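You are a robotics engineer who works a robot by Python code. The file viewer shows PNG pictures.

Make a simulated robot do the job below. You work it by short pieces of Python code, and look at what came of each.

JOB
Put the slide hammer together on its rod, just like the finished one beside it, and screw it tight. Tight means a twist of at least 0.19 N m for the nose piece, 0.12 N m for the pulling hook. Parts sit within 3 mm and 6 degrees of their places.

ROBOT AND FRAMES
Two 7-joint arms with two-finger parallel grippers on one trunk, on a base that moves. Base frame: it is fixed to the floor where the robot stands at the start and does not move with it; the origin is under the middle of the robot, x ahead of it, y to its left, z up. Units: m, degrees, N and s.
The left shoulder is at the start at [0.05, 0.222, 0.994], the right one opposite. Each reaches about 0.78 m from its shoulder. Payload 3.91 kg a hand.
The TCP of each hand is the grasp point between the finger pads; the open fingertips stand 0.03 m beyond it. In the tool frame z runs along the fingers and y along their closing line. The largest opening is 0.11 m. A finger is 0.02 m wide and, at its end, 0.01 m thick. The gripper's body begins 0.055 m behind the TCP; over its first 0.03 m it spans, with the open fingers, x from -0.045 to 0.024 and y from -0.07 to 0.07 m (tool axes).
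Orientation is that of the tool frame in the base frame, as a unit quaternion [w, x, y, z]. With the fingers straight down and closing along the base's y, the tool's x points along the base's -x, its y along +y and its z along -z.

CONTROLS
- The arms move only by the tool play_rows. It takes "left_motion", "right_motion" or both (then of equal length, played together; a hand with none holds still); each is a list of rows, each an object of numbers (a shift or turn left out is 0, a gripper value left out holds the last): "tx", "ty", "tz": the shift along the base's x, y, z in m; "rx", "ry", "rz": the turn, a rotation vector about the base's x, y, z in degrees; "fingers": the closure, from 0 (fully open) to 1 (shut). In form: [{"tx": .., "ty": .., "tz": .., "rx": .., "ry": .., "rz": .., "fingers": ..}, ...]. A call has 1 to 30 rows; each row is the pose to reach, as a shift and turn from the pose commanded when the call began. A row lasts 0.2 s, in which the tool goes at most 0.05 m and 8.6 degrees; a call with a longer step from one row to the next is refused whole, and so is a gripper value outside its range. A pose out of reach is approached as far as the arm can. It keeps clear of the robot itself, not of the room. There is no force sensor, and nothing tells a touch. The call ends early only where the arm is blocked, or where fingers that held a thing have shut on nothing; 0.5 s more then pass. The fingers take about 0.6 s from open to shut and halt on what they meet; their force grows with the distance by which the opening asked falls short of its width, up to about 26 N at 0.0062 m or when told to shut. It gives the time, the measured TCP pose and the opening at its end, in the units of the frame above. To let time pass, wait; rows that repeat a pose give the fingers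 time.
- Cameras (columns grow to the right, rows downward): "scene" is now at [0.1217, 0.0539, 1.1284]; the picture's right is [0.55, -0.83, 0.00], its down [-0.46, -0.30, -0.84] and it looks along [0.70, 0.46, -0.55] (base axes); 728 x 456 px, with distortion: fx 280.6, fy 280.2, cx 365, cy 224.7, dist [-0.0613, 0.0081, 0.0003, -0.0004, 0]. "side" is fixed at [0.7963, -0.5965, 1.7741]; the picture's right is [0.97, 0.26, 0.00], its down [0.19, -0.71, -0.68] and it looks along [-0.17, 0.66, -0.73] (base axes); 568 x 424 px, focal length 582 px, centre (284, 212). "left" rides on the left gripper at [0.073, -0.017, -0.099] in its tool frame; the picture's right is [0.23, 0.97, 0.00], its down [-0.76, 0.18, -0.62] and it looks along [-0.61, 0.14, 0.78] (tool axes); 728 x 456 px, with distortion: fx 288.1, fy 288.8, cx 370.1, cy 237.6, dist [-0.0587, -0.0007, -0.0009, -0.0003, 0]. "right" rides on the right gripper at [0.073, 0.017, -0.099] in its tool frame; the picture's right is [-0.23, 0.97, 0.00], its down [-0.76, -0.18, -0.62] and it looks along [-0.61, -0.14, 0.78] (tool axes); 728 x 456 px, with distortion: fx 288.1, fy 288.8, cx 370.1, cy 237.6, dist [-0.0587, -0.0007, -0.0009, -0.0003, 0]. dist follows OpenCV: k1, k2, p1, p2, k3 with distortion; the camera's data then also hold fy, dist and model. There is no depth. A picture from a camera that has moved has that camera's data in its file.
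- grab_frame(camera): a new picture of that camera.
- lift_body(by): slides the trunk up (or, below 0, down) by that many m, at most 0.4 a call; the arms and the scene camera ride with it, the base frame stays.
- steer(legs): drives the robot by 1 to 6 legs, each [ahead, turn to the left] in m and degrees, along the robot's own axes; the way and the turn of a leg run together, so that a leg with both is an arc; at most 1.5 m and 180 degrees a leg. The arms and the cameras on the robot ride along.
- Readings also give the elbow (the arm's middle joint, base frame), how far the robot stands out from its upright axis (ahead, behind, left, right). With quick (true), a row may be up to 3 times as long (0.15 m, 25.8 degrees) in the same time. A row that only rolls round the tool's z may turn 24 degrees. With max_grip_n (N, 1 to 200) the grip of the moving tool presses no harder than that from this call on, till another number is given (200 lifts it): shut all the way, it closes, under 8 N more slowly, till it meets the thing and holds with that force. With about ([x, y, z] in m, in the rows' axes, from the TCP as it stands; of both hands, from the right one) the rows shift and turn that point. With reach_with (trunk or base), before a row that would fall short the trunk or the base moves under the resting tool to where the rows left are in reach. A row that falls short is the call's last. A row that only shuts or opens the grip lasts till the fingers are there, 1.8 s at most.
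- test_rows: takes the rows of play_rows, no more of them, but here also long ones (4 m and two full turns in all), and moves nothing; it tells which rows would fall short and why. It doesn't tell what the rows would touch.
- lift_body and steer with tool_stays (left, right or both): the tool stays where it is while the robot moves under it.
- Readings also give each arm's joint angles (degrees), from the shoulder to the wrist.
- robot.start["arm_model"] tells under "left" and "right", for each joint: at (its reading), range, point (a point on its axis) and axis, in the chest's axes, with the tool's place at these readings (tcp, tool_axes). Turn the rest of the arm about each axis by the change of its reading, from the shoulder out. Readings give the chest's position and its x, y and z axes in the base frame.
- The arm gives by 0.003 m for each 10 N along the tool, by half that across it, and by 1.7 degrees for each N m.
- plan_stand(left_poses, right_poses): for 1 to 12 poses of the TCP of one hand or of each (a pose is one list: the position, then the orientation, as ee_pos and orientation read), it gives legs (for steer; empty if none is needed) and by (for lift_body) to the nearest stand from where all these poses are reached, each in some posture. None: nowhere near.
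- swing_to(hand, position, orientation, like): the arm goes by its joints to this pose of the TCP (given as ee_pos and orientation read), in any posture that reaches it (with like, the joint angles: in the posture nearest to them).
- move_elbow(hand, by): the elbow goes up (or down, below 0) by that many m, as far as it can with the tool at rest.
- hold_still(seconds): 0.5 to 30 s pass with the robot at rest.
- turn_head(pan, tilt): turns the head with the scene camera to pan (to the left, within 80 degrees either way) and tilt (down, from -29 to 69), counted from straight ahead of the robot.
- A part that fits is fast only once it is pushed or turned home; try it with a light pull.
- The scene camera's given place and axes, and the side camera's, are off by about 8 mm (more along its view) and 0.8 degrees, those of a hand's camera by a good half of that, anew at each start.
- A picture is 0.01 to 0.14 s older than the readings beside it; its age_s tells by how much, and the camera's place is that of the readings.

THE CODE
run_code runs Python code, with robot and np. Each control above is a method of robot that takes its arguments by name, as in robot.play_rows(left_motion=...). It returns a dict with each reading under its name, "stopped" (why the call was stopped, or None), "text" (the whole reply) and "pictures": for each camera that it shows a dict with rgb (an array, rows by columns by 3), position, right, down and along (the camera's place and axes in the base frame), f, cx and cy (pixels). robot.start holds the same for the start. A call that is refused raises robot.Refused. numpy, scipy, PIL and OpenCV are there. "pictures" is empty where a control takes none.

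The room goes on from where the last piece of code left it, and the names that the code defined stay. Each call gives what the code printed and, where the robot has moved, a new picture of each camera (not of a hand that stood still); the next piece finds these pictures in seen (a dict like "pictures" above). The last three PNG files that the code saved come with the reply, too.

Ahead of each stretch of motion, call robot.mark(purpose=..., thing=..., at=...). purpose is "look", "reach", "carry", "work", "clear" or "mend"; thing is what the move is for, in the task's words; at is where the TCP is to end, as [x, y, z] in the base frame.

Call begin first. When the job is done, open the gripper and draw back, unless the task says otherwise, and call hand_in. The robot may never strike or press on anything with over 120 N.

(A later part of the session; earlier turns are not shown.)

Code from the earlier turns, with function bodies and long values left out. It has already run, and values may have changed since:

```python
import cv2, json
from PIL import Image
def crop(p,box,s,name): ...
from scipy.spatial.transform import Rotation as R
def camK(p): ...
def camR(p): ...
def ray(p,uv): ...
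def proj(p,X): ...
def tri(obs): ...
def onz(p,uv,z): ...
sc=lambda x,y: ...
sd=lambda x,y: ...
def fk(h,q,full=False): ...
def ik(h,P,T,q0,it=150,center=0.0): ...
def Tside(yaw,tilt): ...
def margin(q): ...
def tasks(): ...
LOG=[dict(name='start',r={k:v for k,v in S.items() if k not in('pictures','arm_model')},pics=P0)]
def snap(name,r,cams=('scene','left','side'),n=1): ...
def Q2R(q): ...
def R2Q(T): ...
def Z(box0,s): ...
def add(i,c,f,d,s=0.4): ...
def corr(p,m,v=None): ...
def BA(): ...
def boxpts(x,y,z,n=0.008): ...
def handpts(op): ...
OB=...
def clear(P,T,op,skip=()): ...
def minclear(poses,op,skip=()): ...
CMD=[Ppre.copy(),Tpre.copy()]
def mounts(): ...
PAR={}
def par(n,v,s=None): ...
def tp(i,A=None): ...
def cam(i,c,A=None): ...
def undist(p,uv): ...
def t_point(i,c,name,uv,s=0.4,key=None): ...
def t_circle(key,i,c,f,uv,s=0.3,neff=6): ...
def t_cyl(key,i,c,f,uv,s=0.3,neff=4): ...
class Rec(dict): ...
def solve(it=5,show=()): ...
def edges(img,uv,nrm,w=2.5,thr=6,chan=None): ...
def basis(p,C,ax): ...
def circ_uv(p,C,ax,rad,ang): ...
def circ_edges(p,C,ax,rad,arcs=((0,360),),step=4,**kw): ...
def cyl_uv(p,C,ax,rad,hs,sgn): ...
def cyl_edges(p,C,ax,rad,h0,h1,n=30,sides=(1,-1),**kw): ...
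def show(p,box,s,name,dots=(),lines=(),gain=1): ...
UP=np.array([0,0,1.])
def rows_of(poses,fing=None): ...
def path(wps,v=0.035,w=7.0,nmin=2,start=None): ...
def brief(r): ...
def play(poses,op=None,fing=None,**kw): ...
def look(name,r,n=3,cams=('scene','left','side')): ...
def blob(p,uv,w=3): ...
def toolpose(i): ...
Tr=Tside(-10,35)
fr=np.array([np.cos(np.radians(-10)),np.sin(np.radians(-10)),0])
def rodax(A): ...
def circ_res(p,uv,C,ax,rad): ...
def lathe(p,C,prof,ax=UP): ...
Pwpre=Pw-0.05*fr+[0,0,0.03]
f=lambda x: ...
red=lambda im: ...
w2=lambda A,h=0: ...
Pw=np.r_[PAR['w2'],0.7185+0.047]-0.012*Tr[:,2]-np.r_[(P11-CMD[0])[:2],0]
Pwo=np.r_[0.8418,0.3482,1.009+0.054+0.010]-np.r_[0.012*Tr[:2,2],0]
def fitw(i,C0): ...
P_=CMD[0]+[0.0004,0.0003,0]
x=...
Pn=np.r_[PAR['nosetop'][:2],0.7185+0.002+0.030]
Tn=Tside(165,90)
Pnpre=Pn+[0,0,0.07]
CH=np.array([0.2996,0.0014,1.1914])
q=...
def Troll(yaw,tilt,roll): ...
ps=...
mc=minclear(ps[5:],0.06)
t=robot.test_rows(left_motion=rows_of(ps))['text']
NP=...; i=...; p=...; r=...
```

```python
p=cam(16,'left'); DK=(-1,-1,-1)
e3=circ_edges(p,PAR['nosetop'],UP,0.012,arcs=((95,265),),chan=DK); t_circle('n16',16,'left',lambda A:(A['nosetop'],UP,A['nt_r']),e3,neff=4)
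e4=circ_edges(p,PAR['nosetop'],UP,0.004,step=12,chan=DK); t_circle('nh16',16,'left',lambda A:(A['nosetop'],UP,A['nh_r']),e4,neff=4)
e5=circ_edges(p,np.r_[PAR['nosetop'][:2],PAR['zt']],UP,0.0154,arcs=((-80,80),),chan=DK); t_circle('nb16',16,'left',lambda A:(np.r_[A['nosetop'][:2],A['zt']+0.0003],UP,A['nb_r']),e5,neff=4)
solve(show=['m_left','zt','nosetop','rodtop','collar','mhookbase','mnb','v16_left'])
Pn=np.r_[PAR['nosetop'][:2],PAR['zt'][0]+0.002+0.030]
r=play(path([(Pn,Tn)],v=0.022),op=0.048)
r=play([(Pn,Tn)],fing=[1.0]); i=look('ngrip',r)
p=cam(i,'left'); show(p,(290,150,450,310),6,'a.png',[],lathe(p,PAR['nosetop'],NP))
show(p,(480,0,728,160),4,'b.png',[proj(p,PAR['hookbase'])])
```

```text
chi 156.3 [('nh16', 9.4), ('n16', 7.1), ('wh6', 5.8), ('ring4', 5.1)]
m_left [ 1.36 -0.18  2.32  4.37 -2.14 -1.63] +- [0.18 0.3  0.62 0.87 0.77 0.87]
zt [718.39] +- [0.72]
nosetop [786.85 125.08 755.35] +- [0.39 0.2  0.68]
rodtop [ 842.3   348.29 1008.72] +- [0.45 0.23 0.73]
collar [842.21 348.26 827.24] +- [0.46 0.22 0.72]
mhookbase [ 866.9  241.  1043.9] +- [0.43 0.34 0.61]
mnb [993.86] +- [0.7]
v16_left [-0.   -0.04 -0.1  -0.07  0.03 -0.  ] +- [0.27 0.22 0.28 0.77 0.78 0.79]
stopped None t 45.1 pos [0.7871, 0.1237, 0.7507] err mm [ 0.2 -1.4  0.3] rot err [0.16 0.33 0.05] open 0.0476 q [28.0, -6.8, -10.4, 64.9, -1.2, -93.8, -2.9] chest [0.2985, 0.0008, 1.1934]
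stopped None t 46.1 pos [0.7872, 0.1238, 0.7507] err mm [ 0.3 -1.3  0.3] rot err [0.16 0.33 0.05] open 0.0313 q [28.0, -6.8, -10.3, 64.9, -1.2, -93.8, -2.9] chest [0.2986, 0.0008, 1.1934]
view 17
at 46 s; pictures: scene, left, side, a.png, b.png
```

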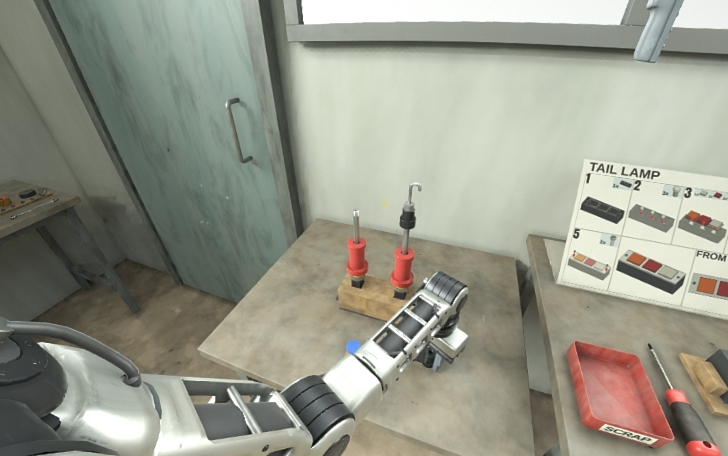

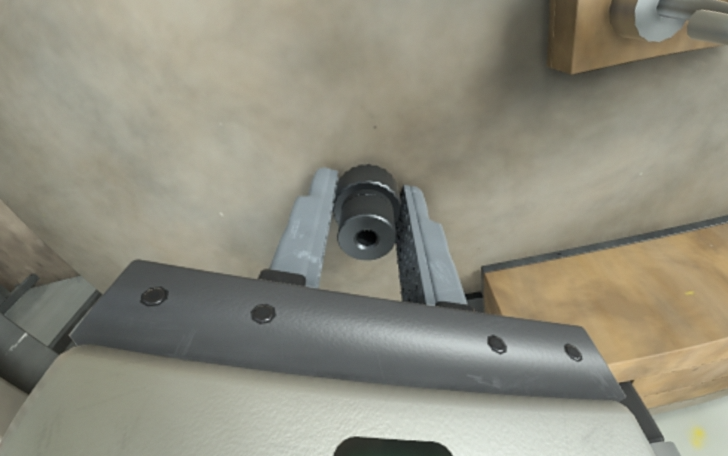

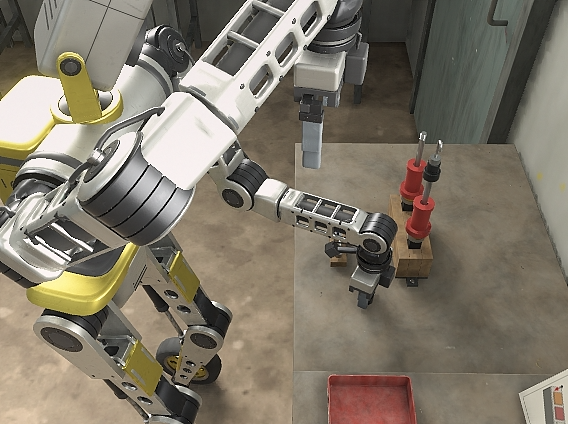

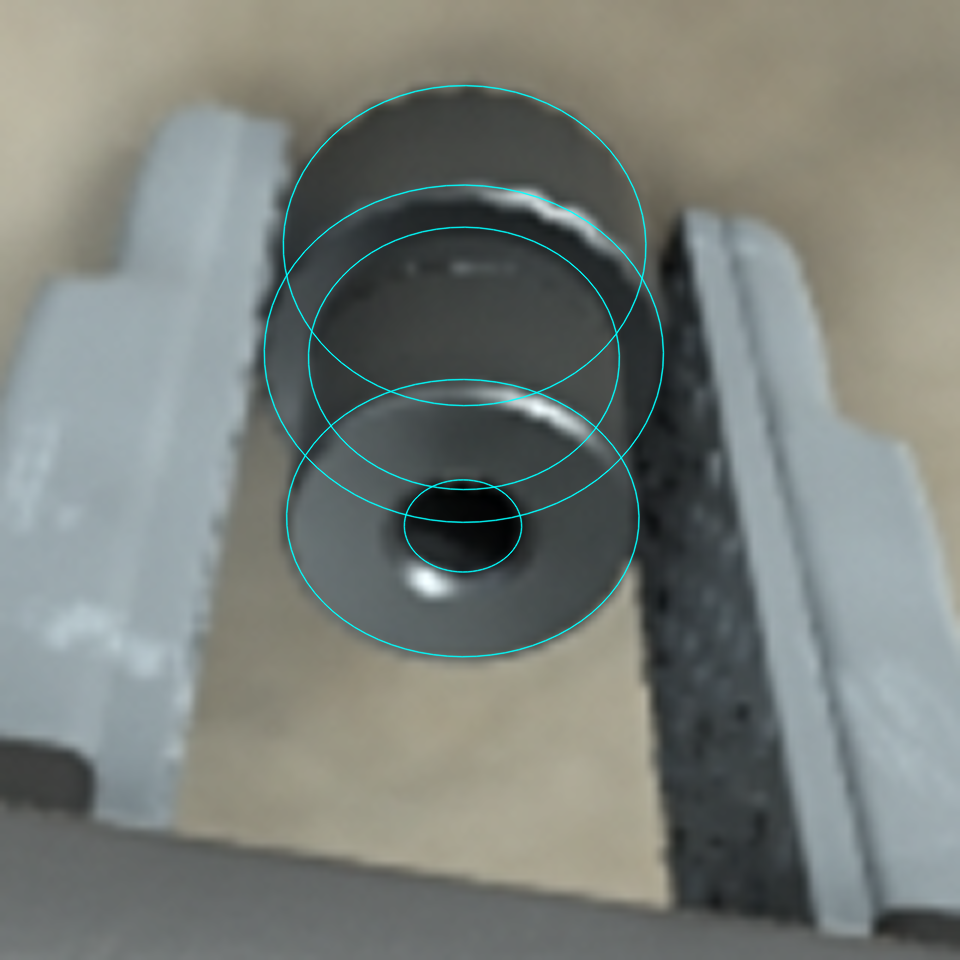

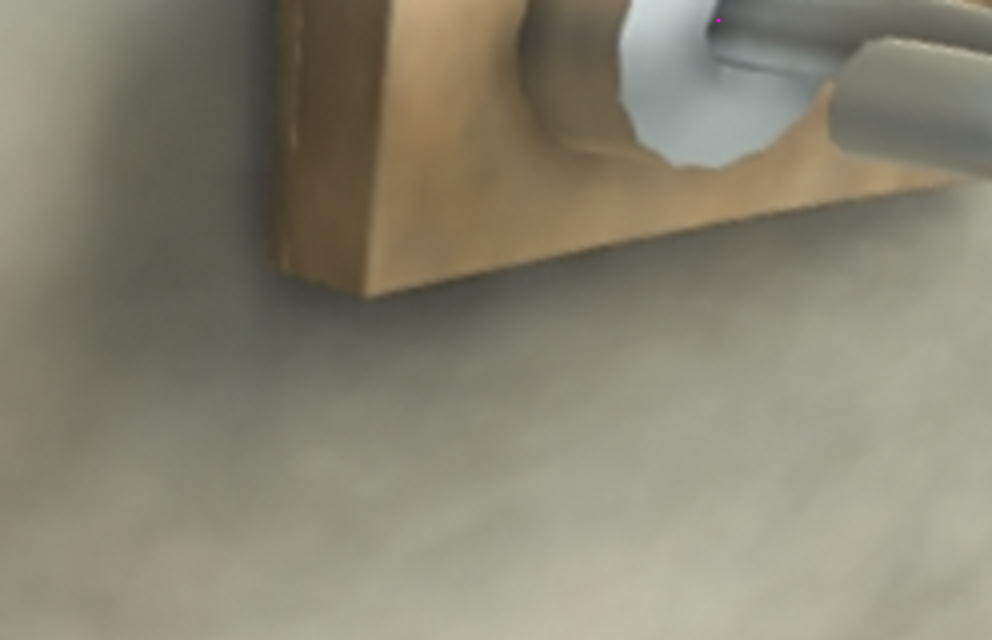

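```python
RODXY=np.array([0.84225,0.3483])
Pno=np.r_[RODXY,1.0087+0.032+0.008]
def npath(yawf): return path([(Pn+[0,0,0.05],Tside(175,90)),([0.755,0.20,0.96],Tside(175+(yawf-175)*.5,90)),([0.785,0.32,1.06],Tside(175+(yawf-175)*.85,90)),(Pno,Tside(yawf,90))],w=8.3,v=0.03)
for yawf in (300,320,335):
    ps=npath(yawf); print(yawf,len(ps),minclear(ps,0.031,skip=('nose',))); print(robot.test_rows(left_motion=rows_of(ps))['text'])
q=np.array(LOG[-1]['r']['left_joint angles']); CH=np.array([0.2986,0.0008,1.1934])
for P,T in npath(320)[::2]+npath(320)[-1:]:
    q,e=ik('left',P-CH,T,q,it=600); print(np.round(P,3),np.round(q),np.round(fk('left',q,True)[2][3]+CH,2),round(e,4))
```

```text
300 19 {'table': 0.013, 'rod': 0.013, 'mw': 0.031, 'mtop': 0.015, 'mhook': 0.021, 'weight': 0.097, 'hook': 0.059, 'blue': 0.096, 'block': 0.028}
every row is in reach
320 21 {'table': 0.013, 'rod': 0.013, 'mw': 0.031, 'mtop': 0.017, 'mhook': 0.02, 'weight': 0.097, 'hook': 0.059, 'blue': 0.097, 'block': 0.028}
every row is in reach
335 23 {'table': 0.013, 'rod': 0.013, 'mw': 0.031, 'mtop': 0.019, 'mhook': 0.024, 'weight': 0.097, 'hook': 0.059, 'blue': 0.097, 'block': 0.028}
every row is in reach
[0.787 0.125 0.763] [ 28.  -7. -10.  67.  -2. -96.  -1.] [0.5  0.18 0.94] 0.0
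[0.787 0.125 0.812] [  29.   -9.   -7.   75.   -5. -105.    9.] [0.51 0.17 0.95] 0.0
[0.781 0.134 0.853] [  29.  -11.   -4.   83.   -9. -113.   21.] [0.51 0.16 0.95] 0.0
[0.77  0.15  0.889] [  31.  -23.   11.   90.  -29. -115.   21.] [0.51 0.11 0.97] 0.0073
[0.761 0.172 0.922] [  34.  -23.   16.   96.  -37. -115.   28.] [0.52 0.11 0.98] 0.0466
[0.755 0.196 0.954] [  40.  -23.   23.  100.  -46. -115.   34.] [0.54 0.11 0.99] 0.0827
[0.757 0.228 0.993] [  50.  -23.   33.  101.  -58. -115.   38.] [0.57 0.12 1.03] 0.1031
[0.766 0.272 1.034] [  64.  -23.   46.   97.  -68. -115.   46.] [0.61 0.12 1.08] 0.0805
[0.78  0.312 1.059] [  73.  -23.   55.   90.  -73. -115.   59.] [0.62 0.12 1.12] 0.0275
[0.811 0.337 1.057] [  77.  -20.   59.   78.  -71. -113.   79.] [0.63 0.14 1.14] 0.0
[0.842 0.348 1.049] [  80.  -15.   61.   67.  -70. -109.   94.] [0.64 0.16 1.15] 0.0
[0.842 0.348 1.049] [  80.  -15.   61.   67.  -70. -109.   94.] [0.64 0.16 1.15] 0.0
at 46 s; pictures: scene, side
```

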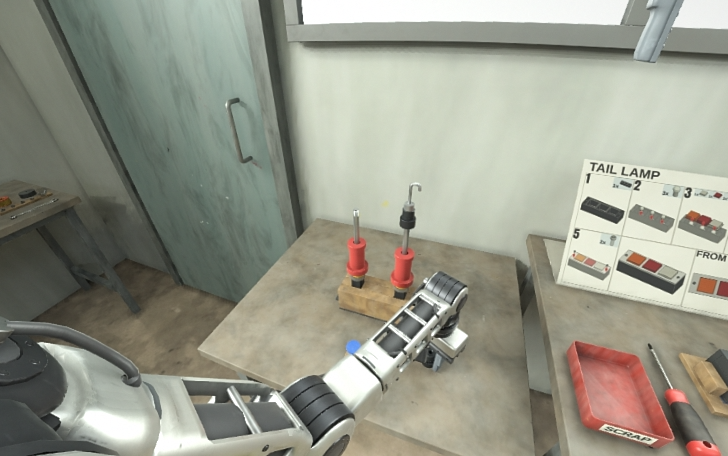

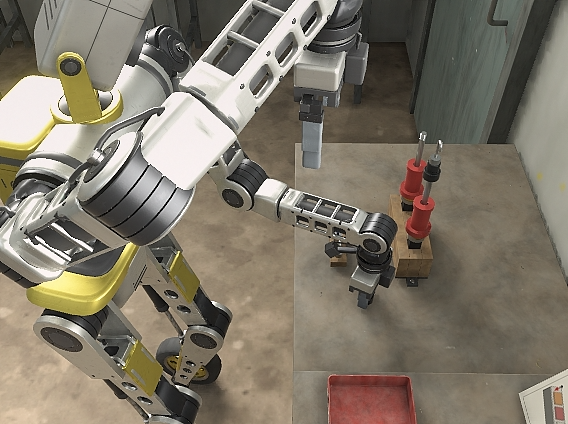

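```python
q17=np.array(LOG[-1]['r']['left_joint angles'])
Pl=Pn+[-0.025,0.0,0.075]; Tl=Tside(185,90)
ql,e=ik('left',Pl-CH,Tl,q17); print(np.round(ql))
def jpath(q0,q1,n=40): 
    o=[fk('left',q0+(q1-q0)*s) for s in np.linspace(0,1,n)]; return [(a+CH,b) for a,b in o]
for Pe in ([0.842,0.348,1.075],[0.80,0.335,1.07],[0.78,0.335,1.07]):
  for q0 in ([100,45,-85,75,80,-108,150],[110,50,-95,75,97,-100,160]):
    qe,e=ik('left',np.array(Pe)-CH,Tside(320,90),q0); jp=jpath(ql,qe)
    print(Pe,np.round(qe),round(e,4),minclear(jp,0.031,skip=('nose',)))
    print('    ',[np.round(a,2).tolist() for a,b in jp[::6]], round(max(np.degrees(np.arccos(-b[2,2])) for a,b in jp)))
```

```text
[  24.  -10.   -7.   84.   -7. -110.   13.]
[0.842, 0.348, 1.075] [  93.   46.  -81.   66.   87. -101.  159.] 0.0 {'table': 0.075, 'rod': 0.025, 'mw': 0.026, 'mtop': -0.006, 'mhook': -0.011, 'weight': 0.091, 'hook': 0.056, 'blue': 0.11, 'block': 0.071}
code36:11: RuntimeWarning: invalid value encountered in arccos
  print('    ',[np.round(a,2).tolist() for a,b in jp[::6]], round(max(np.degrees(np.arccos(-b[2,2])) for a,b in jp)))
Traceback (most recent call last):
  File "code36", line 11, in <module>
    print('    ',[np.round(a,2).tolist() for a,b in jp[::6]], round(max(np.degrees(np.arccos(-b[2,2])) for a,b in jp)))
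                                                              ~~~~~^^^^^^^^^^^^^^^^^^^^^^^^^^^^^^^^^^^^^^^^^^^^^^^^^^^
ValueError: cannot convert float NaN to integer
at 46 s; pictures: none, as the robot has not moved
```

```python
for Pl in (Pn+[-0.025,0.0,0.075],Pn+[-0.04,0.0,0.085]):
  ql,e=ik('left',Pl-CH,Tl,q17); print(np.round(ql))
  for Pe in ([0.80,0.335,1.07],[0.78,0.33,1.07],[0.76,0.31,1.06]):
    for q0 in ([110,50,-95,75,97,-100,160],):
        qe,e=ik('left',np.array(Pe)-CH,Tside(305,90),q0); jp=jpath(ql,qe)
        print(Pe,np.round(qe),round(e,4),minclear(jp,0.031,skip=('nose',)))
        print('    ',[np.round(a,2).tolist() for a,b in jp[::6]], round(max(np.degrees(np.arccos(min(1,-b[2,2]))) for a,b in jp)))
```

```text
[  24.  -10.   -7.   84.   -7. -110.   13.]
[0.8, 0.335, 1.07] [103.  54. -97.  81.  97. -95. 153.] 0.0 {'table': 0.075, 'rod': 0.027, 'mw': 0.037, 'mtop': -0.014, 'mhook': -0.012, 'weight': 0.107, 'hook': 0.056, 'blue': 0.11, 'block': 0.072}
     [[0.76, 0.13, 0.83], [0.82, 0.11, 0.9], [0.85, 0.11, 0.95], [0.86, 0.13, 0.99], [0.86, 0.18, 1.01], [0.84, 0.24, 1.04], [0.82, 0.31, 1.06]] 18
[0.78, 0.33, 1.07] [104.  57. -97.  88.  97. -95. 156.] 0.0 {'table': 0.075, 'rod': 0.036, 'mw': 0.036, 'mtop': -0.014, 'mhook': -0.011, 'weight': 0.112, 'hook': 0.056, 'blue': 0.11, 'block': 0.072}
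     [[0.76, 0.13, 0.83], [0.82, 0.11, 0.9], [0.85, 0.11, 0.96], [0.86, 0.14, 1.0], [0.85, 0.18, 1.02], [0.83, 0.24, 1.05], [0.8, 0.3, 1.06]] 20
[0.76, 0.31, 1.06] [103.  58. -97.  95.  97. -93. 162.] 0.0 {'table': 0.075, 'rod': 0.053, 'mw': 0.036, 'mtop': -0.0, 'mhook': 0.001, 'weight': 0.112, 'hook': 0.056, 'blue': 0.11, 'block': 0.072}
     [[0.76, 0.13, 0.83], [0.82, 0.11, 0.91], [0.85, 0.11, 0.97], [0.85, 0.13, 1.01], [0.84, 0.17, 1.03], [0.82, 0.23, 1.04], [0.78, 0.29, 1.06]] 22
[  22.  -10.   -8.   90.   -7. -113.   13.]
[0.8, 0.335, 1.07] [103.  54. -97.  81.  97. -95. 153.] 0.0 {'table': 0.085, 'rod': 0.027, 'mw': 0.051, 'mtop': -0.015, 'mhook': -0.011, 'weight': 0.105, 'hook': 0.05, 'blue': 0.106, 'block': 0.087}
     [[0.75, 0.13, 0.84], [0.81, 0.11, 0.9], [0.83, 0.1, 0.95], [0.85, 0.13, 0.98], [0.85, 0.17, 1.01], [0.84, 0.24, 1.03], [0.82, 0.31, 1.06]] 17
[0.78, 0.33, 1.07] [104.  57. -97.  88.  97. -95. 156.] 0.0 {'table': 0.085, 'rod': 0.037, 'mw': 0.05, 'mtop': -0.008, 'mhook': -0.006, 'weight': 0.11, 'hook': 0.05, 'blue': 0.106, 'block': 0.087}
     [[0.75, 0.13, 0.84], [0.81, 0.11, 0.91], [0.83, 0.11, 0.96], [0.84, 0.13, 1.0], [0.84, 0.18, 1.02], [0.83, 0.24, 1.04], [0.8, 0.3, 1.06]] 19
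[0.76, 0.31, 1.06] [103.  58. -97.  95.  97. -93. 162.] 0.0 {'table': 0.085, 'rod': 0.055, 'mw': 0.05, 'mtop': 0.007, 'mhook': 0.009, 'weight': 0.111, 'hook': 0.05, 'blue': 0.106, 'block': 0.087}
     [[0.75, 0.13, 0.84], [0.81, 0.11, 0.91], [0.83, 0.11, 0.97], [0.84, 0.12, 1.0], [0.83, 0.17, 1.02], [0.81, 0.23, 1.04], [0.78, 0.29, 1.05]] 21
at 46 s; pictures: none, as the robot has not moved
```

```python
def sim(q,ps,sub=2,verbose=False,start=None):
    q=np.array(q,float); out=[]
    for P,T in ps:
        q,e=ik('left',P-CH,T,q,it=60); out.append((q.copy(),e))
    return out
def Q(i): return np.array(LOG[i]['r']['left_joint angles'])
c=LOG[15]['cmd']; ps=path([(c[0]-0.055*fr+[0,0,0.006],Tr),([0.748,0.31,0.895],Troll(-10,48,40)),([0.745,0.20,0.875],Troll(-10,70,108)),(Pnpre,Tn)],w=8.3,start=c)
print(np.round(sim(Q(15),ps)[-1][0]),Q(16))
c=LOG[9]['cmd']; ps=path([(c[0]-0.05*fr+[0,0,0.012],Tr),([0.745,0.27,0.875],Tr),([0.74,0.07,0.84],Tr),(Pwpre,Tr)],start=c)
print(np.round(sim(Q(9),ps)[-1][0]),Q(10))
c=LOG[12]['cmd']; ps=path([(Pw+[0,0.002,0.05],Tr),([0.745,0.20,0.98],Tr),(Pwo+[-0.045,-0.008,0.012],Tr),(Pwo,Tr)],v=0.033,start=c)
print(np.round(sim(Q(12),ps)[-1][0]),Q(13))
for a,b in((3,4),(5,6),(6,7),(8,9),(14,15)):
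    print(np.round(sim(Q(a),path([LOG[b]['cmd']],start=LOG[a]['cmd']))[-1][0]),Q(b))
```

```text
[  29.   -8.   -9.   76.   -2. -107.   -4.] [  29.4   -7.1  -10.3   76.6   -1.2 -106.8   -3.1]
[   9.   10.  -45.   96.  -23.  -52. -134.] [   9.1   10.1  -44.8   96.   -23.3  -51.9 -133.2]
[  25.   56.   -7.  111.   53.  -66. -166.] [  26.2   57.    -9.1  111.4   53.1  -65.1 -164.7]
[ -2.  75. -56. 105. -39. -40. -58.] [ -2.1  74.4 -55.1 105.2 -38.6 -39.8 -59. ]
[  33.   87.  -39.  120.   55.  -37. -142.] [  12.8   83.   -16.2  120.    55.1  -40.7 -145.8]
[  25.   68.  -21.  112.   53.  -50. -156.] [  25.5   68.5  -22.3  111.6   53.5  -49.4 -155.6]
[  12.   55.  -29.   95.   35.  -27. -157.] [  15.1   58.2  -35.3   95.1   32.3  -25.2 -149.8]
[   9.   50.  -16.   99.   41.  -38. -168.] [  15.8   58.8  -30.1   99.1   37.8  -31.7 -154.8]
at 46 s; pictures: none, as the robot has not moved
```

```python
Pl=Pn+[-0.008,0.0,0.045]; Tl=Tside(172,90)
ql,e=ik('left',Pl-CH,Tl,q17); print(np.round(ql))
for Pe,yw in (([0.73,0.17,0.93],255),([0.73,0.20,0.97],265),([0.735,0.24,1.01],275)):
    for q0 in ([80,45,-85,95,70,-95,130],[90,55,-97,95,85,-85,130]):
        qe,e=ik('left',np.array(Pe)-CH,Tside(yw,90),q0); jp=jpath(ql,qe)
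        print(Pe,np.round(qe),round(e,4),minclear(jp,0.031,skip=('nose',)))
        print('    ',[np.round(a,2).tolist() for a,b in jp[::6]], round(max(np.degrees(np.arccos(min(1,-b[2,2]))) for a,b in jp)))
        ps=path([([0.775,0.325,1.06],Tside(305,90)),(Pno,Tside(320,90))],start=(np.array(Pe),Tside(yw,90)),w=8.3,v=0.03); o=sim(qe,ps)
        print('    ',np.round(o[-1][0]),round(min(margin(a).min() for a,b in o)),minclear(ps,0.031,skip=('nose',)))
```

```text
[  27.   -8.   -9.   75.   -3. -103.    3.]
[0.73, 0.17, 0.93] [ 73.  43. -82. 104.  77. -89. 135.] 0.0 {'table': 0.045, 'mw': 0.028, 'mtop': 0.039, 'mhook': 0.035, 'hook': 0.065, 'blue': 0.107, 'block': 0.053}
     [[0.78, 0.13, 0.8], [0.82, 0.11, 0.86], [0.84, 0.1, 0.91], [0.84, 0.09, 0.94], [0.82, 0.1, 0.95], [0.79, 0.12, 0.94], [0.75, 0.15, 0.93]] 20
     [  87.   46.  -75.   67.   83. -101.  160.] 12 {'rod': 0.013, 'mw': 0.086, 'mtop': 0.045, 'mhook': 0.044, 'weight': 0.097}
[0.73, 0.17, 0.93] [ 85.  43. -98. 104.  84. -80. 137.] 0.0 {'table': 0.045, 'mw': 0.034, 'mtop': 0.045, 'mhook': 0.041, 'hook': 0.065, 'blue': 0.107, 'block': 0.056}
     [[0.78, 0.13, 0.8], [0.83, 0.1, 0.87], [0.85, 0.08, 0.93], [0.84, 0.06, 0.96], [0.82, 0.07, 0.96], [0.79, 0.1, 0.95], [0.75, 0.14, 0.94]] 24
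     [ 97.  47. -93.  67.  93. -94. 160.] 12 {'rod': 0.013, 'mw': 0.086, 'mtop': 0.045, 'mhook': 0.044, 'weight': 0.097}
[0.73, 0.2, 0.97] [ 76.  48. -79. 106.  81. -93. 142.] 0.0 {'table': 0.045, 'rod': 0.111, 'mw': 0.02, 'mtop': 0.029, 'mhook': 0.025, 'hook': 0.065, 'blue': 0.107, 'block': 0.05}
     [[0.78, 0.13, 0.8], [0.83, 0.12, 0.86], [0.84, 0.12, 0.92], [0.84, 0.11, 0.95], [0.82, 0.12, 0.97], [0.79, 0.15, 0.97], [0.75, 0.18, 0.97]] 20
     [  87.   46.  -75.   67.   83. -101.  160.] 12 {'rod': 0.013, 'mw': 0.091, 'mtop': 0.05, 'mhook': 0.047, 'weight': 0.097}
[0.73, 0.2, 0.97] [ 89.  48. -95. 106.  88. -84. 143.] 0.0 {'table': 0.045, 'rod': 0.111, 'mw': 0.03, 'mtop': 0.038, 'mhook': 0.037, 'hook': 0.065, 'blue': 0.107, 'block': 0.054}
     [[0.78, 0.13, 0.8], [0.84, 0.11, 0.88], [0.86, 0.09, 0.94], [0.85, 0.08, 0.98], [0.83, 0.1, 0.99], [0.8, 0.13, 0.98], [0.75, 0.18, 0.97]] 24
     [ 97.  47. -93.  67.  93. -94. 160.] 12 {'rod': 0.013, 'mw': 0.091, 'mtop': 0.05, 'mhook': 0.047, 'weight': 0.097}
[0.735, 0.24, 1.01] [ 80.  53. -76. 105.  86. -97. 146.] 0.0 {'table': 0.045, 'rod': 0.085, 'mw': 0.012, 'mtop': 0.013, 'mhook': 0.005, 'hook': 0.065, 'blue': 0.107, 'block': 0.046}
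     [[0.78, 0.13, 0.8], [0.83, 0.13, 0.87], [0.85, 0.13, 0.93], [0.85, 0.14, 0.97], [0.83, 0.16, 0.99], [0.8, 0.19, 1.0], [0.76, 0.22, 1.01]] 19
     [  87.   46.  -75.   67.   83. -101.  160.] 12 {'rod': 0.013, 'mw': 0.103, 'mtop': 0.051, 'mhook': 0.048, 'weight': 0.097}
[0.735, 0.24, 1.01] [ 93.  54. -93. 105.  92. -89. 146.] 0.0 {'table': 0.045, 'rod': 0.085, 'mw': 0.024, 'mtop': 0.032, 'mhook': 0.009, 'hook': 0.065, 'blue': 0.107, 'block': 0.051}
     [[0.78, 0.13, 0.8], [0.84, 0.12, 0.88], [0.86, 0.11, 0.95], [0.86, 0.11, 0.99], [0.84, 0.14, 1.01], [0.8, 0.17, 1.01], [0.76, 0.22, 1.01]] 23
     [ 97.  47. -93.  67.  93. -94. 160.] 12 {'rod': 0.013, 'mw': 0.103, 'mtop': 0.051, 'mhook': 0.048, 'weight': 0.097}
at 46 s; pictures: none, as the robot has not moved
```

```python
def lean(T,rx,ry): return R.from_rotvec([rx,ry,0],degrees=True).as_matrix()@T
def npath2(rx,ry,y1=170,y2=225):
    return path([(Pn+[-0.004,0,0.05],lean(Tside(y1,90),rx*.3,ry*.3)),([0.75,0.20,0.94],lean(Tside(y2,90),rx,ry)),([0.78,0.325,1.06],lean(Tside(290,90),rx*.5,ry*.5)),(Pno,Tside(320,90))],w=8.3,v=0.03)
for rx,ry in ((0,0),(15,0),(-15,0),(-25,0),(25,0),(-15,-20),(15,-20)):
    ps=npath2(rx,ry); o=sim(q17,ps)
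    print(rx,ry,len(ps),[ (int(a[2]),int(a[4]),int(a[5])) for a,b in o[::2]],np.round(o[-1][0]),round(max(b for a,b in o),3))
```

```text
0 0 22 [(-9, -1, -96), (-8, -3, -105), (-4, -7, -114), (13, -32, -115), (21, -41, -115), (30, -53, -115), (40, -63, -115), (50, -70, -115), (56, -73, -115), (58, -72, -113), (62, -71, -109)] [  80.  -15.   63.   67.  -71. -108.   94.] 0.095
15 0 22 [(-10, -2, -96), (-11, -7, -106), (-9, -13, -114), (5, -39, -115), (9, -48, -115), (17, -56, -115), (28, -64, -115), (38, -70, -115), (46, -72, -115), (52, -70, -114), (57, -67, -111)] [  78.  -14.   59.   67.  -67. -111.   95.] 0.064
-15 0 22 [(-9, 0, -96), (-5, 0, -105), (0, -1, -115), (23, -26, -115), (36, -39, -115), (47, -54, -115), (57, -65, -115), (64, -73, -115), (67, -76, -115), (67, -76, -111), (68, -76, -106)] [  84.  -16.   69.   67.  -76. -105.   93.] 0.129
-25 0 23 [(-8, 0, -95), (-3, 3, -105), (3, 3, -114), (-11, 37, -115), (-10, 52, -115), (-11, 60, -115), (-15, 68, -115), (-21, 74, -115), (-29, 77, -115), (-35, 75, -115), (-40, 66, -114), (-43, 61, -113)] [  71.   39.  -44.   67.   61. -114.  155.] 0.019
25 0 23 [(-10, -2, -96), (-13, -9, -106), (-13, -17, -114), (-1, -40, -115), (2, -52, -115), (8, -59, -115), (18, -65, -115), (29, -69, -115), (37, -71, -115), (45, -71, -115), (52, -67, -114), (56, -64, -111)] [  77.  -13.   57.   67.  -65. -112.   95.] 0.047
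-15 -20 23 [(-9, 0, -95), (-6, 0, -100), (0, 0, -106), (6, 0, -112), (14, -2, -115), (26, -18, -115), (38, -37, -115), (50, -53, -115), (58, -62, -115), (60, -65, -114), (61, -69, -110), (62, -70, -108)] [  80.  -15.   62.   67.  -71. -109.   94.] 0.086
15 -20 23 [(-10, -2, -95), (-12, -8, -101), (-10, -14, -106), (-9, -20, -109), (-6, -26, -112), (0, -34, -115), (14, -46, -115), (26, -53, -115), (36, -59, -115), (44, -62, -115), (50, -63, -114), (54, -62, -112)] [  76.  -13.   54.   67.  -63. -113.   96.] 0.026
at 46 s; pictures: none, as the robot has not moved
```

```python
Pl=Pn+[-0.012,0.002,0.045]; Tl=Tside(172,90)
ql,e=ik('left',Pl-CH,Tl,q17)
for Pe,yw in (([0.745,0.17,0.91],245),([0.74,0.19,0.94],255)):
    for q0 in ([55,30,-60,95,55,-103,100],[62,38,-68,100,65,-98,120]):
        qe,e=ik('left',np.array(Pe)-CH,Tside(yw,90),q0); jp=jpath(ql,qe)
        print(Pe,np.round(qe),round(e,4),minclear(jp,0.031,skip=('nose',)))
        print('    ',[np.round(a,2).tolist() for a,b in jp[::6]], round(max(np.degrees(np.arccos(min(1,-b[2,2]))) for a,b in jp)))
        ps=path([([0.775,0.32,1.058],Tside(300,90)),(Pno,Tside(320,90))],start=(np.array(Pe),Tside(yw,90)),w=8.3,v=0.03); o=sim(qe,ps)
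        print('    ',np.round(o[-1][0]),round(min(margin(a).min() for a,b in o)),minclear(ps,0.031,skip=('nose',)))
```

```text
[0.745, 0.17, 0.91] [  50.   34.  -54.   99.   59. -104.  115.] 0.0 {'table': 0.045, 'mw': 0.022, 'mtop': 0.033, 'mhook': 0.032, 'weight': 0.114, 'hook': 0.061, 'blue': 0.104, 'block': 0.05}
     [[0.77, 0.13, 0.8], [0.8, 0.13, 0.83], [0.81, 0.13, 0.86], [0.81, 0.13, 0.88], [0.8, 0.14, 0.9], [0.78, 0.15, 0.91], [0.76, 0.16, 0.91]] 10
     [  74.   41.  -50.   67.   66. -111.  157.] 0 {'rod': 0.013, 'mw': 0.066, 'mtop': 0.029, 'mhook': 0.031, 'weight': 0.097, 'hook': 0.102}
[0.745, 0.17, 0.91] [ 60.  38. -67.  99.  67. -96. 120.] 0.0 {'table': 0.045, 'mw': 0.023, 'mtop': 0.034, 'mhook': 0.031, 'hook': 0.061, 'blue': 0.104, 'block': 0.051}
     [[0.77, 0.13, 0.8], [0.81, 0.12, 0.84], [0.82, 0.12, 0.88], [0.82, 0.12, 0.9], [0.81, 0.12, 0.91], [0.79, 0.13, 0.92], [0.76, 0.16, 0.91]] 14
     [  77.   43.  -56.   67.   70. -109.  158.] 3 {'rod': 0.013, 'mw': 0.066, 'mtop': 0.029, 'mhook': 0.031, 'weight': 0.097, 'hook': 0.102}
[0.74, 0.19, 0.94] [  51.   37.  -49.  102.   62. -109.  125.] 0.0 {'table': 0.045, 'rod': 0.116, 'mw': 0.019, 'mtop': 0.03, 'mhook': 0.031, 'weight': 0.103, 'hook': 0.061, 'blue': 0.104, 'block': 0.047, 'wfl': 0.117}
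     [[0.77, 0.13, 0.8], [0.8, 0.14, 0.83], [0.81, 0.14, 0.87], [0.81, 0.15, 0.89], [0.8, 0.15, 0.92], [0.78, 0.17, 0.93], [0.75, 0.18, 0.94]] 10
     [  74.   41.  -50.   67.   66. -111.  157.] 0 {'rod': 0.013, 'mw': 0.077, 'mtop': 0.034, 'mhook': 0.037, 'weight': 0.097}
[0.74, 0.19, 0.94] [  61.   42.  -64.  102.   70. -100.  129.] 0.0 {'table': 0.045, 'mw': 0.016, 'mtop': 0.026, 'mhook': 0.025, 'weight': 0.118, 'hook': 0.061, 'blue': 0.104, 'block': 0.048}
     [[0.77, 0.13, 0.8], [0.81, 0.13, 0.84], [0.82, 0.13, 0.88], [0.82, 0.13, 0.91], [0.81, 0.14, 0.93], [0.79, 0.15, 0.94], [0.76, 0.18, 0.94]] 14
     [  77.   43.  -55.   67.   70. -109.  158.] 3 {'rod': 0.013, 'mw': 0.077, 'mtop': 0.034, 'mhook': 0.037, 'weight': 0.097}
at 46 s; pictures: none, as the robot has not moved
```

```python
Pe=np.array([0.73,0.17,0.93]); Te=Tside(255,90); qe,e=ik('left',Pe-CH,Te,[80,45,-85,95,70,-95,130])
print(minclear(jpath(ql,qe),0.031,skip=('nose',)))
robot.mark(purpose='carry',thing='nose piece',at=[float(RODXY[0]),float(RODXY[1]),1.035])
r=play(path([(Pl,Tl)],v=0.03))
r=robot.swing_to(hand='left',position=Pe.tolist(),orientation=R2Q(Te),like=qe.tolist()); CMD[0],CMD[1]=Pe.copy(),Te.copy(); brief(r)
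if r['stopped'] is None:
    ps=path([([0.775,0.325,1.06],Tside(305,90)),(Pno,Tside(320,90))],w=8.3,v=0.033)
    t=robot.test_rows(left_motion=rows_of(ps))['text']; print(t)
    if t.startswith('every'):
        r=play(ps); i=look('nover',r,n=4,cams=('scene','left','side','right'))
        p=cam(i,'left'); show(p,(270,60,470,280),5,'a.png',[],lathe(p,np.r_[RODXY,0.9213],[(0,0.021)]))
        p=cam(i,'side'); show(p,(395,85,465,185),10,'b.png')
        p=cam(i,'scene'); show(p,(320,165,425,250),10,'c.png')
```

```text
{'table': 0.045, 'mw': 0.029, 'mtop': 0.04, 'mhook': 0.036, 'hook': 0.061, 'blue': 0.104, 'block': 0.054}
stopped None t 47.4 pos [0.7736, 0.1279, 0.796] err mm [-1.3  0.8  0.6] rot err [-0.12 -0.11 -0.15] open 0.0313 q [25.5, -7.6, -9.1, 77.4, -2.9, -103.7, 2.5] chest [0.2987, 0.0008, 1.1934]
stopped None t 50.6 pos [0.7295, 0.1699, 0.9289] err mm [-0.5 -0.1 -1.1] rot err [-0.16  0.02 -0.11] open 0.0313 q [71.0, 42.5, -79.8, 104.2, 75.8, -90.5, 135.1] chest [0.2988, 0.0008, 1.1942]
every row is in reach
stopped None t 53.4 pos [0.8421, 0.3476, 1.0477] err mm [-0.1 -0.7 -1. ] rot err [-0.04 -0.11  0.01] open 0.0313 q [85.3, 45.7, -71.8, 66.8, 81.1, -102.2, 159.5] chest [0.2995, 0.0008, 1.191]
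view 18
at 53 s; pictures: scene, left, side, a.png, b.png, c.png
```

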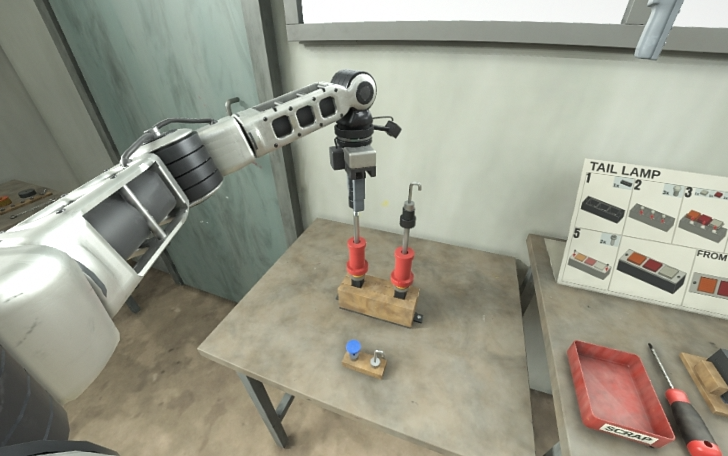

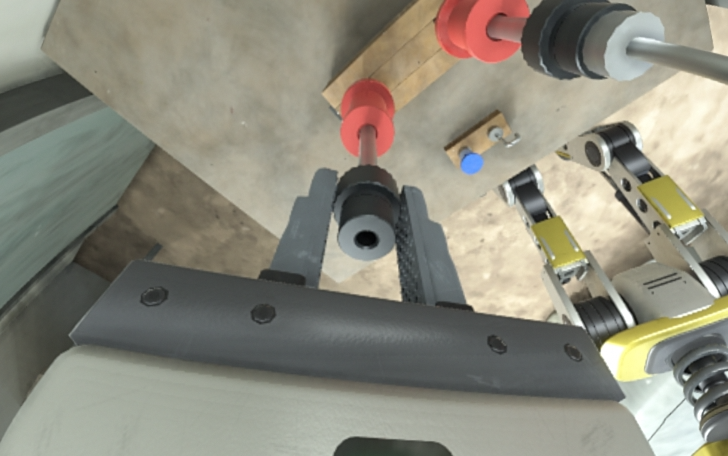

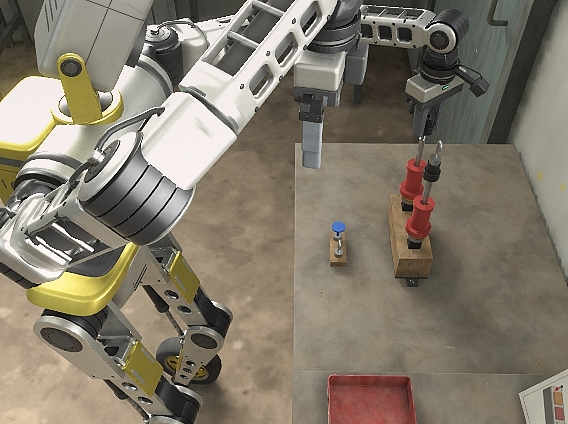

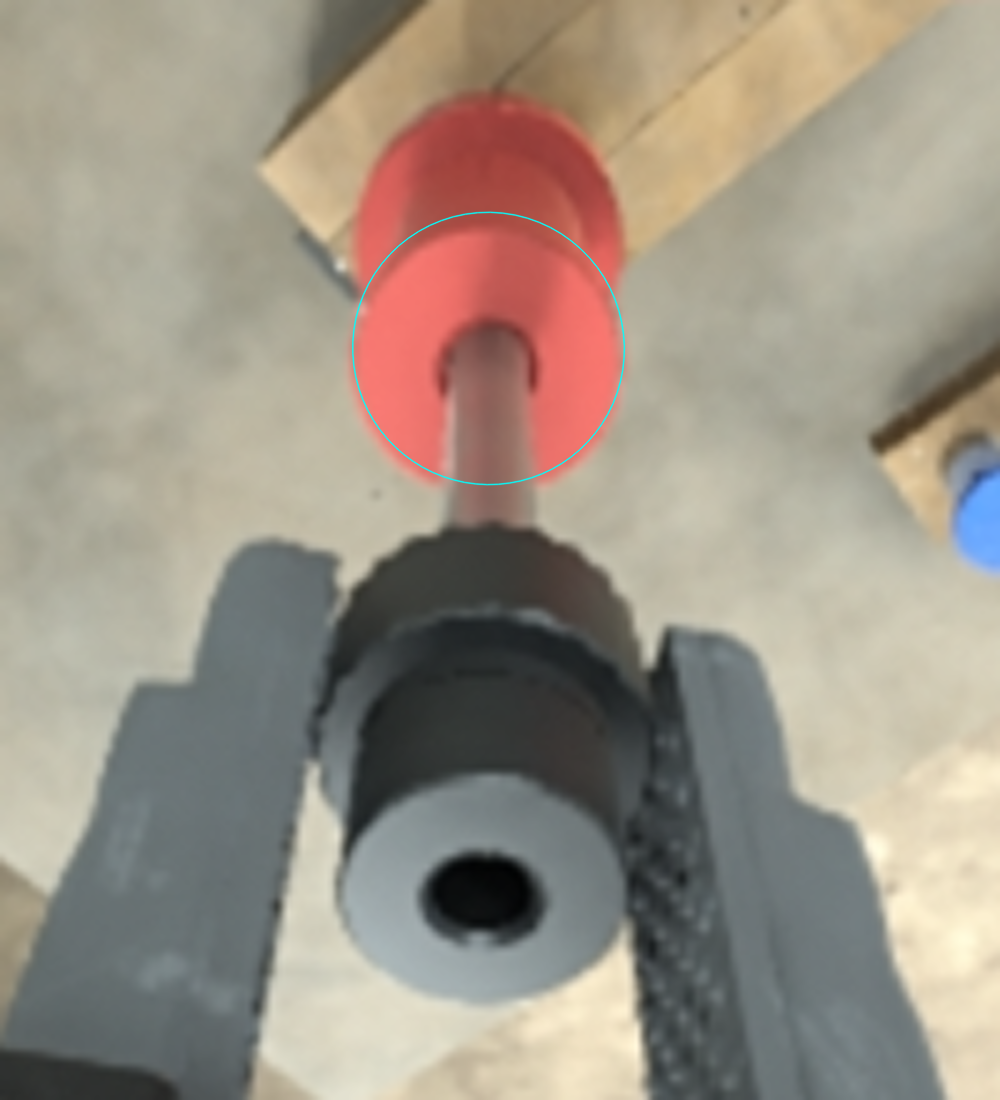

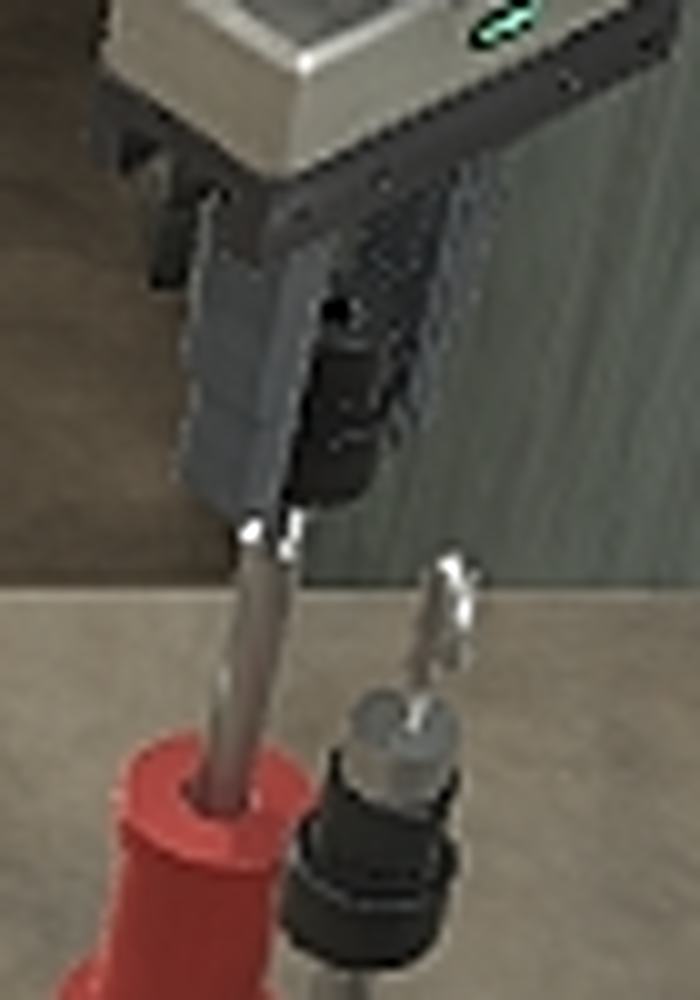

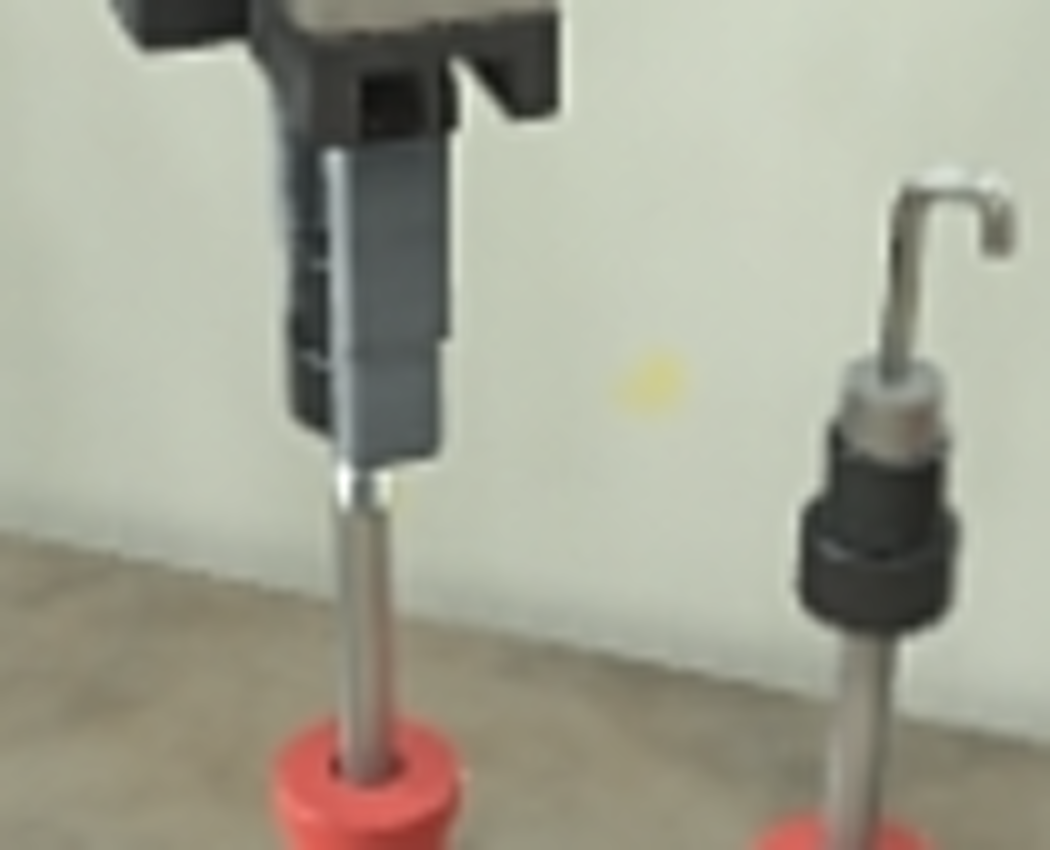

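```python
p=cam(18,'left')
show(p,(420,0,728,190),4,'a.png',[],lathe(p,PAR['mwtop'],[(0,0.021)])+lathe(p,PAR['mhookbase'],[(0,0.01),(-0.05,0.0154)])+lathe(p,PAR['blue'],[(0,0.015)])+lathe(p,PAR['hookbase'],[(0,0.01)]))
print(LOG[18]['pics']['left']['position'],p['position'])
for n in('sp1','sp2'): print(proj(p,np.r_[PAR[n],PAR['zt']]))
a=LOG[2]['pics']['side']['rgb'][135:260,385:450]; b=LOG[18]['pics']['side']['rgb'][135:260,385:450]
Image.fromarray(cv2.resize(np.hstack([a,b]),None,fx=8,fy=8,interpolation=cv2.INTER_CUBIC)).save('b.png')
p=cam(18,'right'); show(p,(540,70,700,210),7,'c.png')
```

```text
[0.9099 0.3143 1.147 ] [0.9074 0.3138 1.1456]
[344.492 157.71 ]
[349.4005 154.4034]
at 53 s; pictures: a.png, b.png, c.png
```

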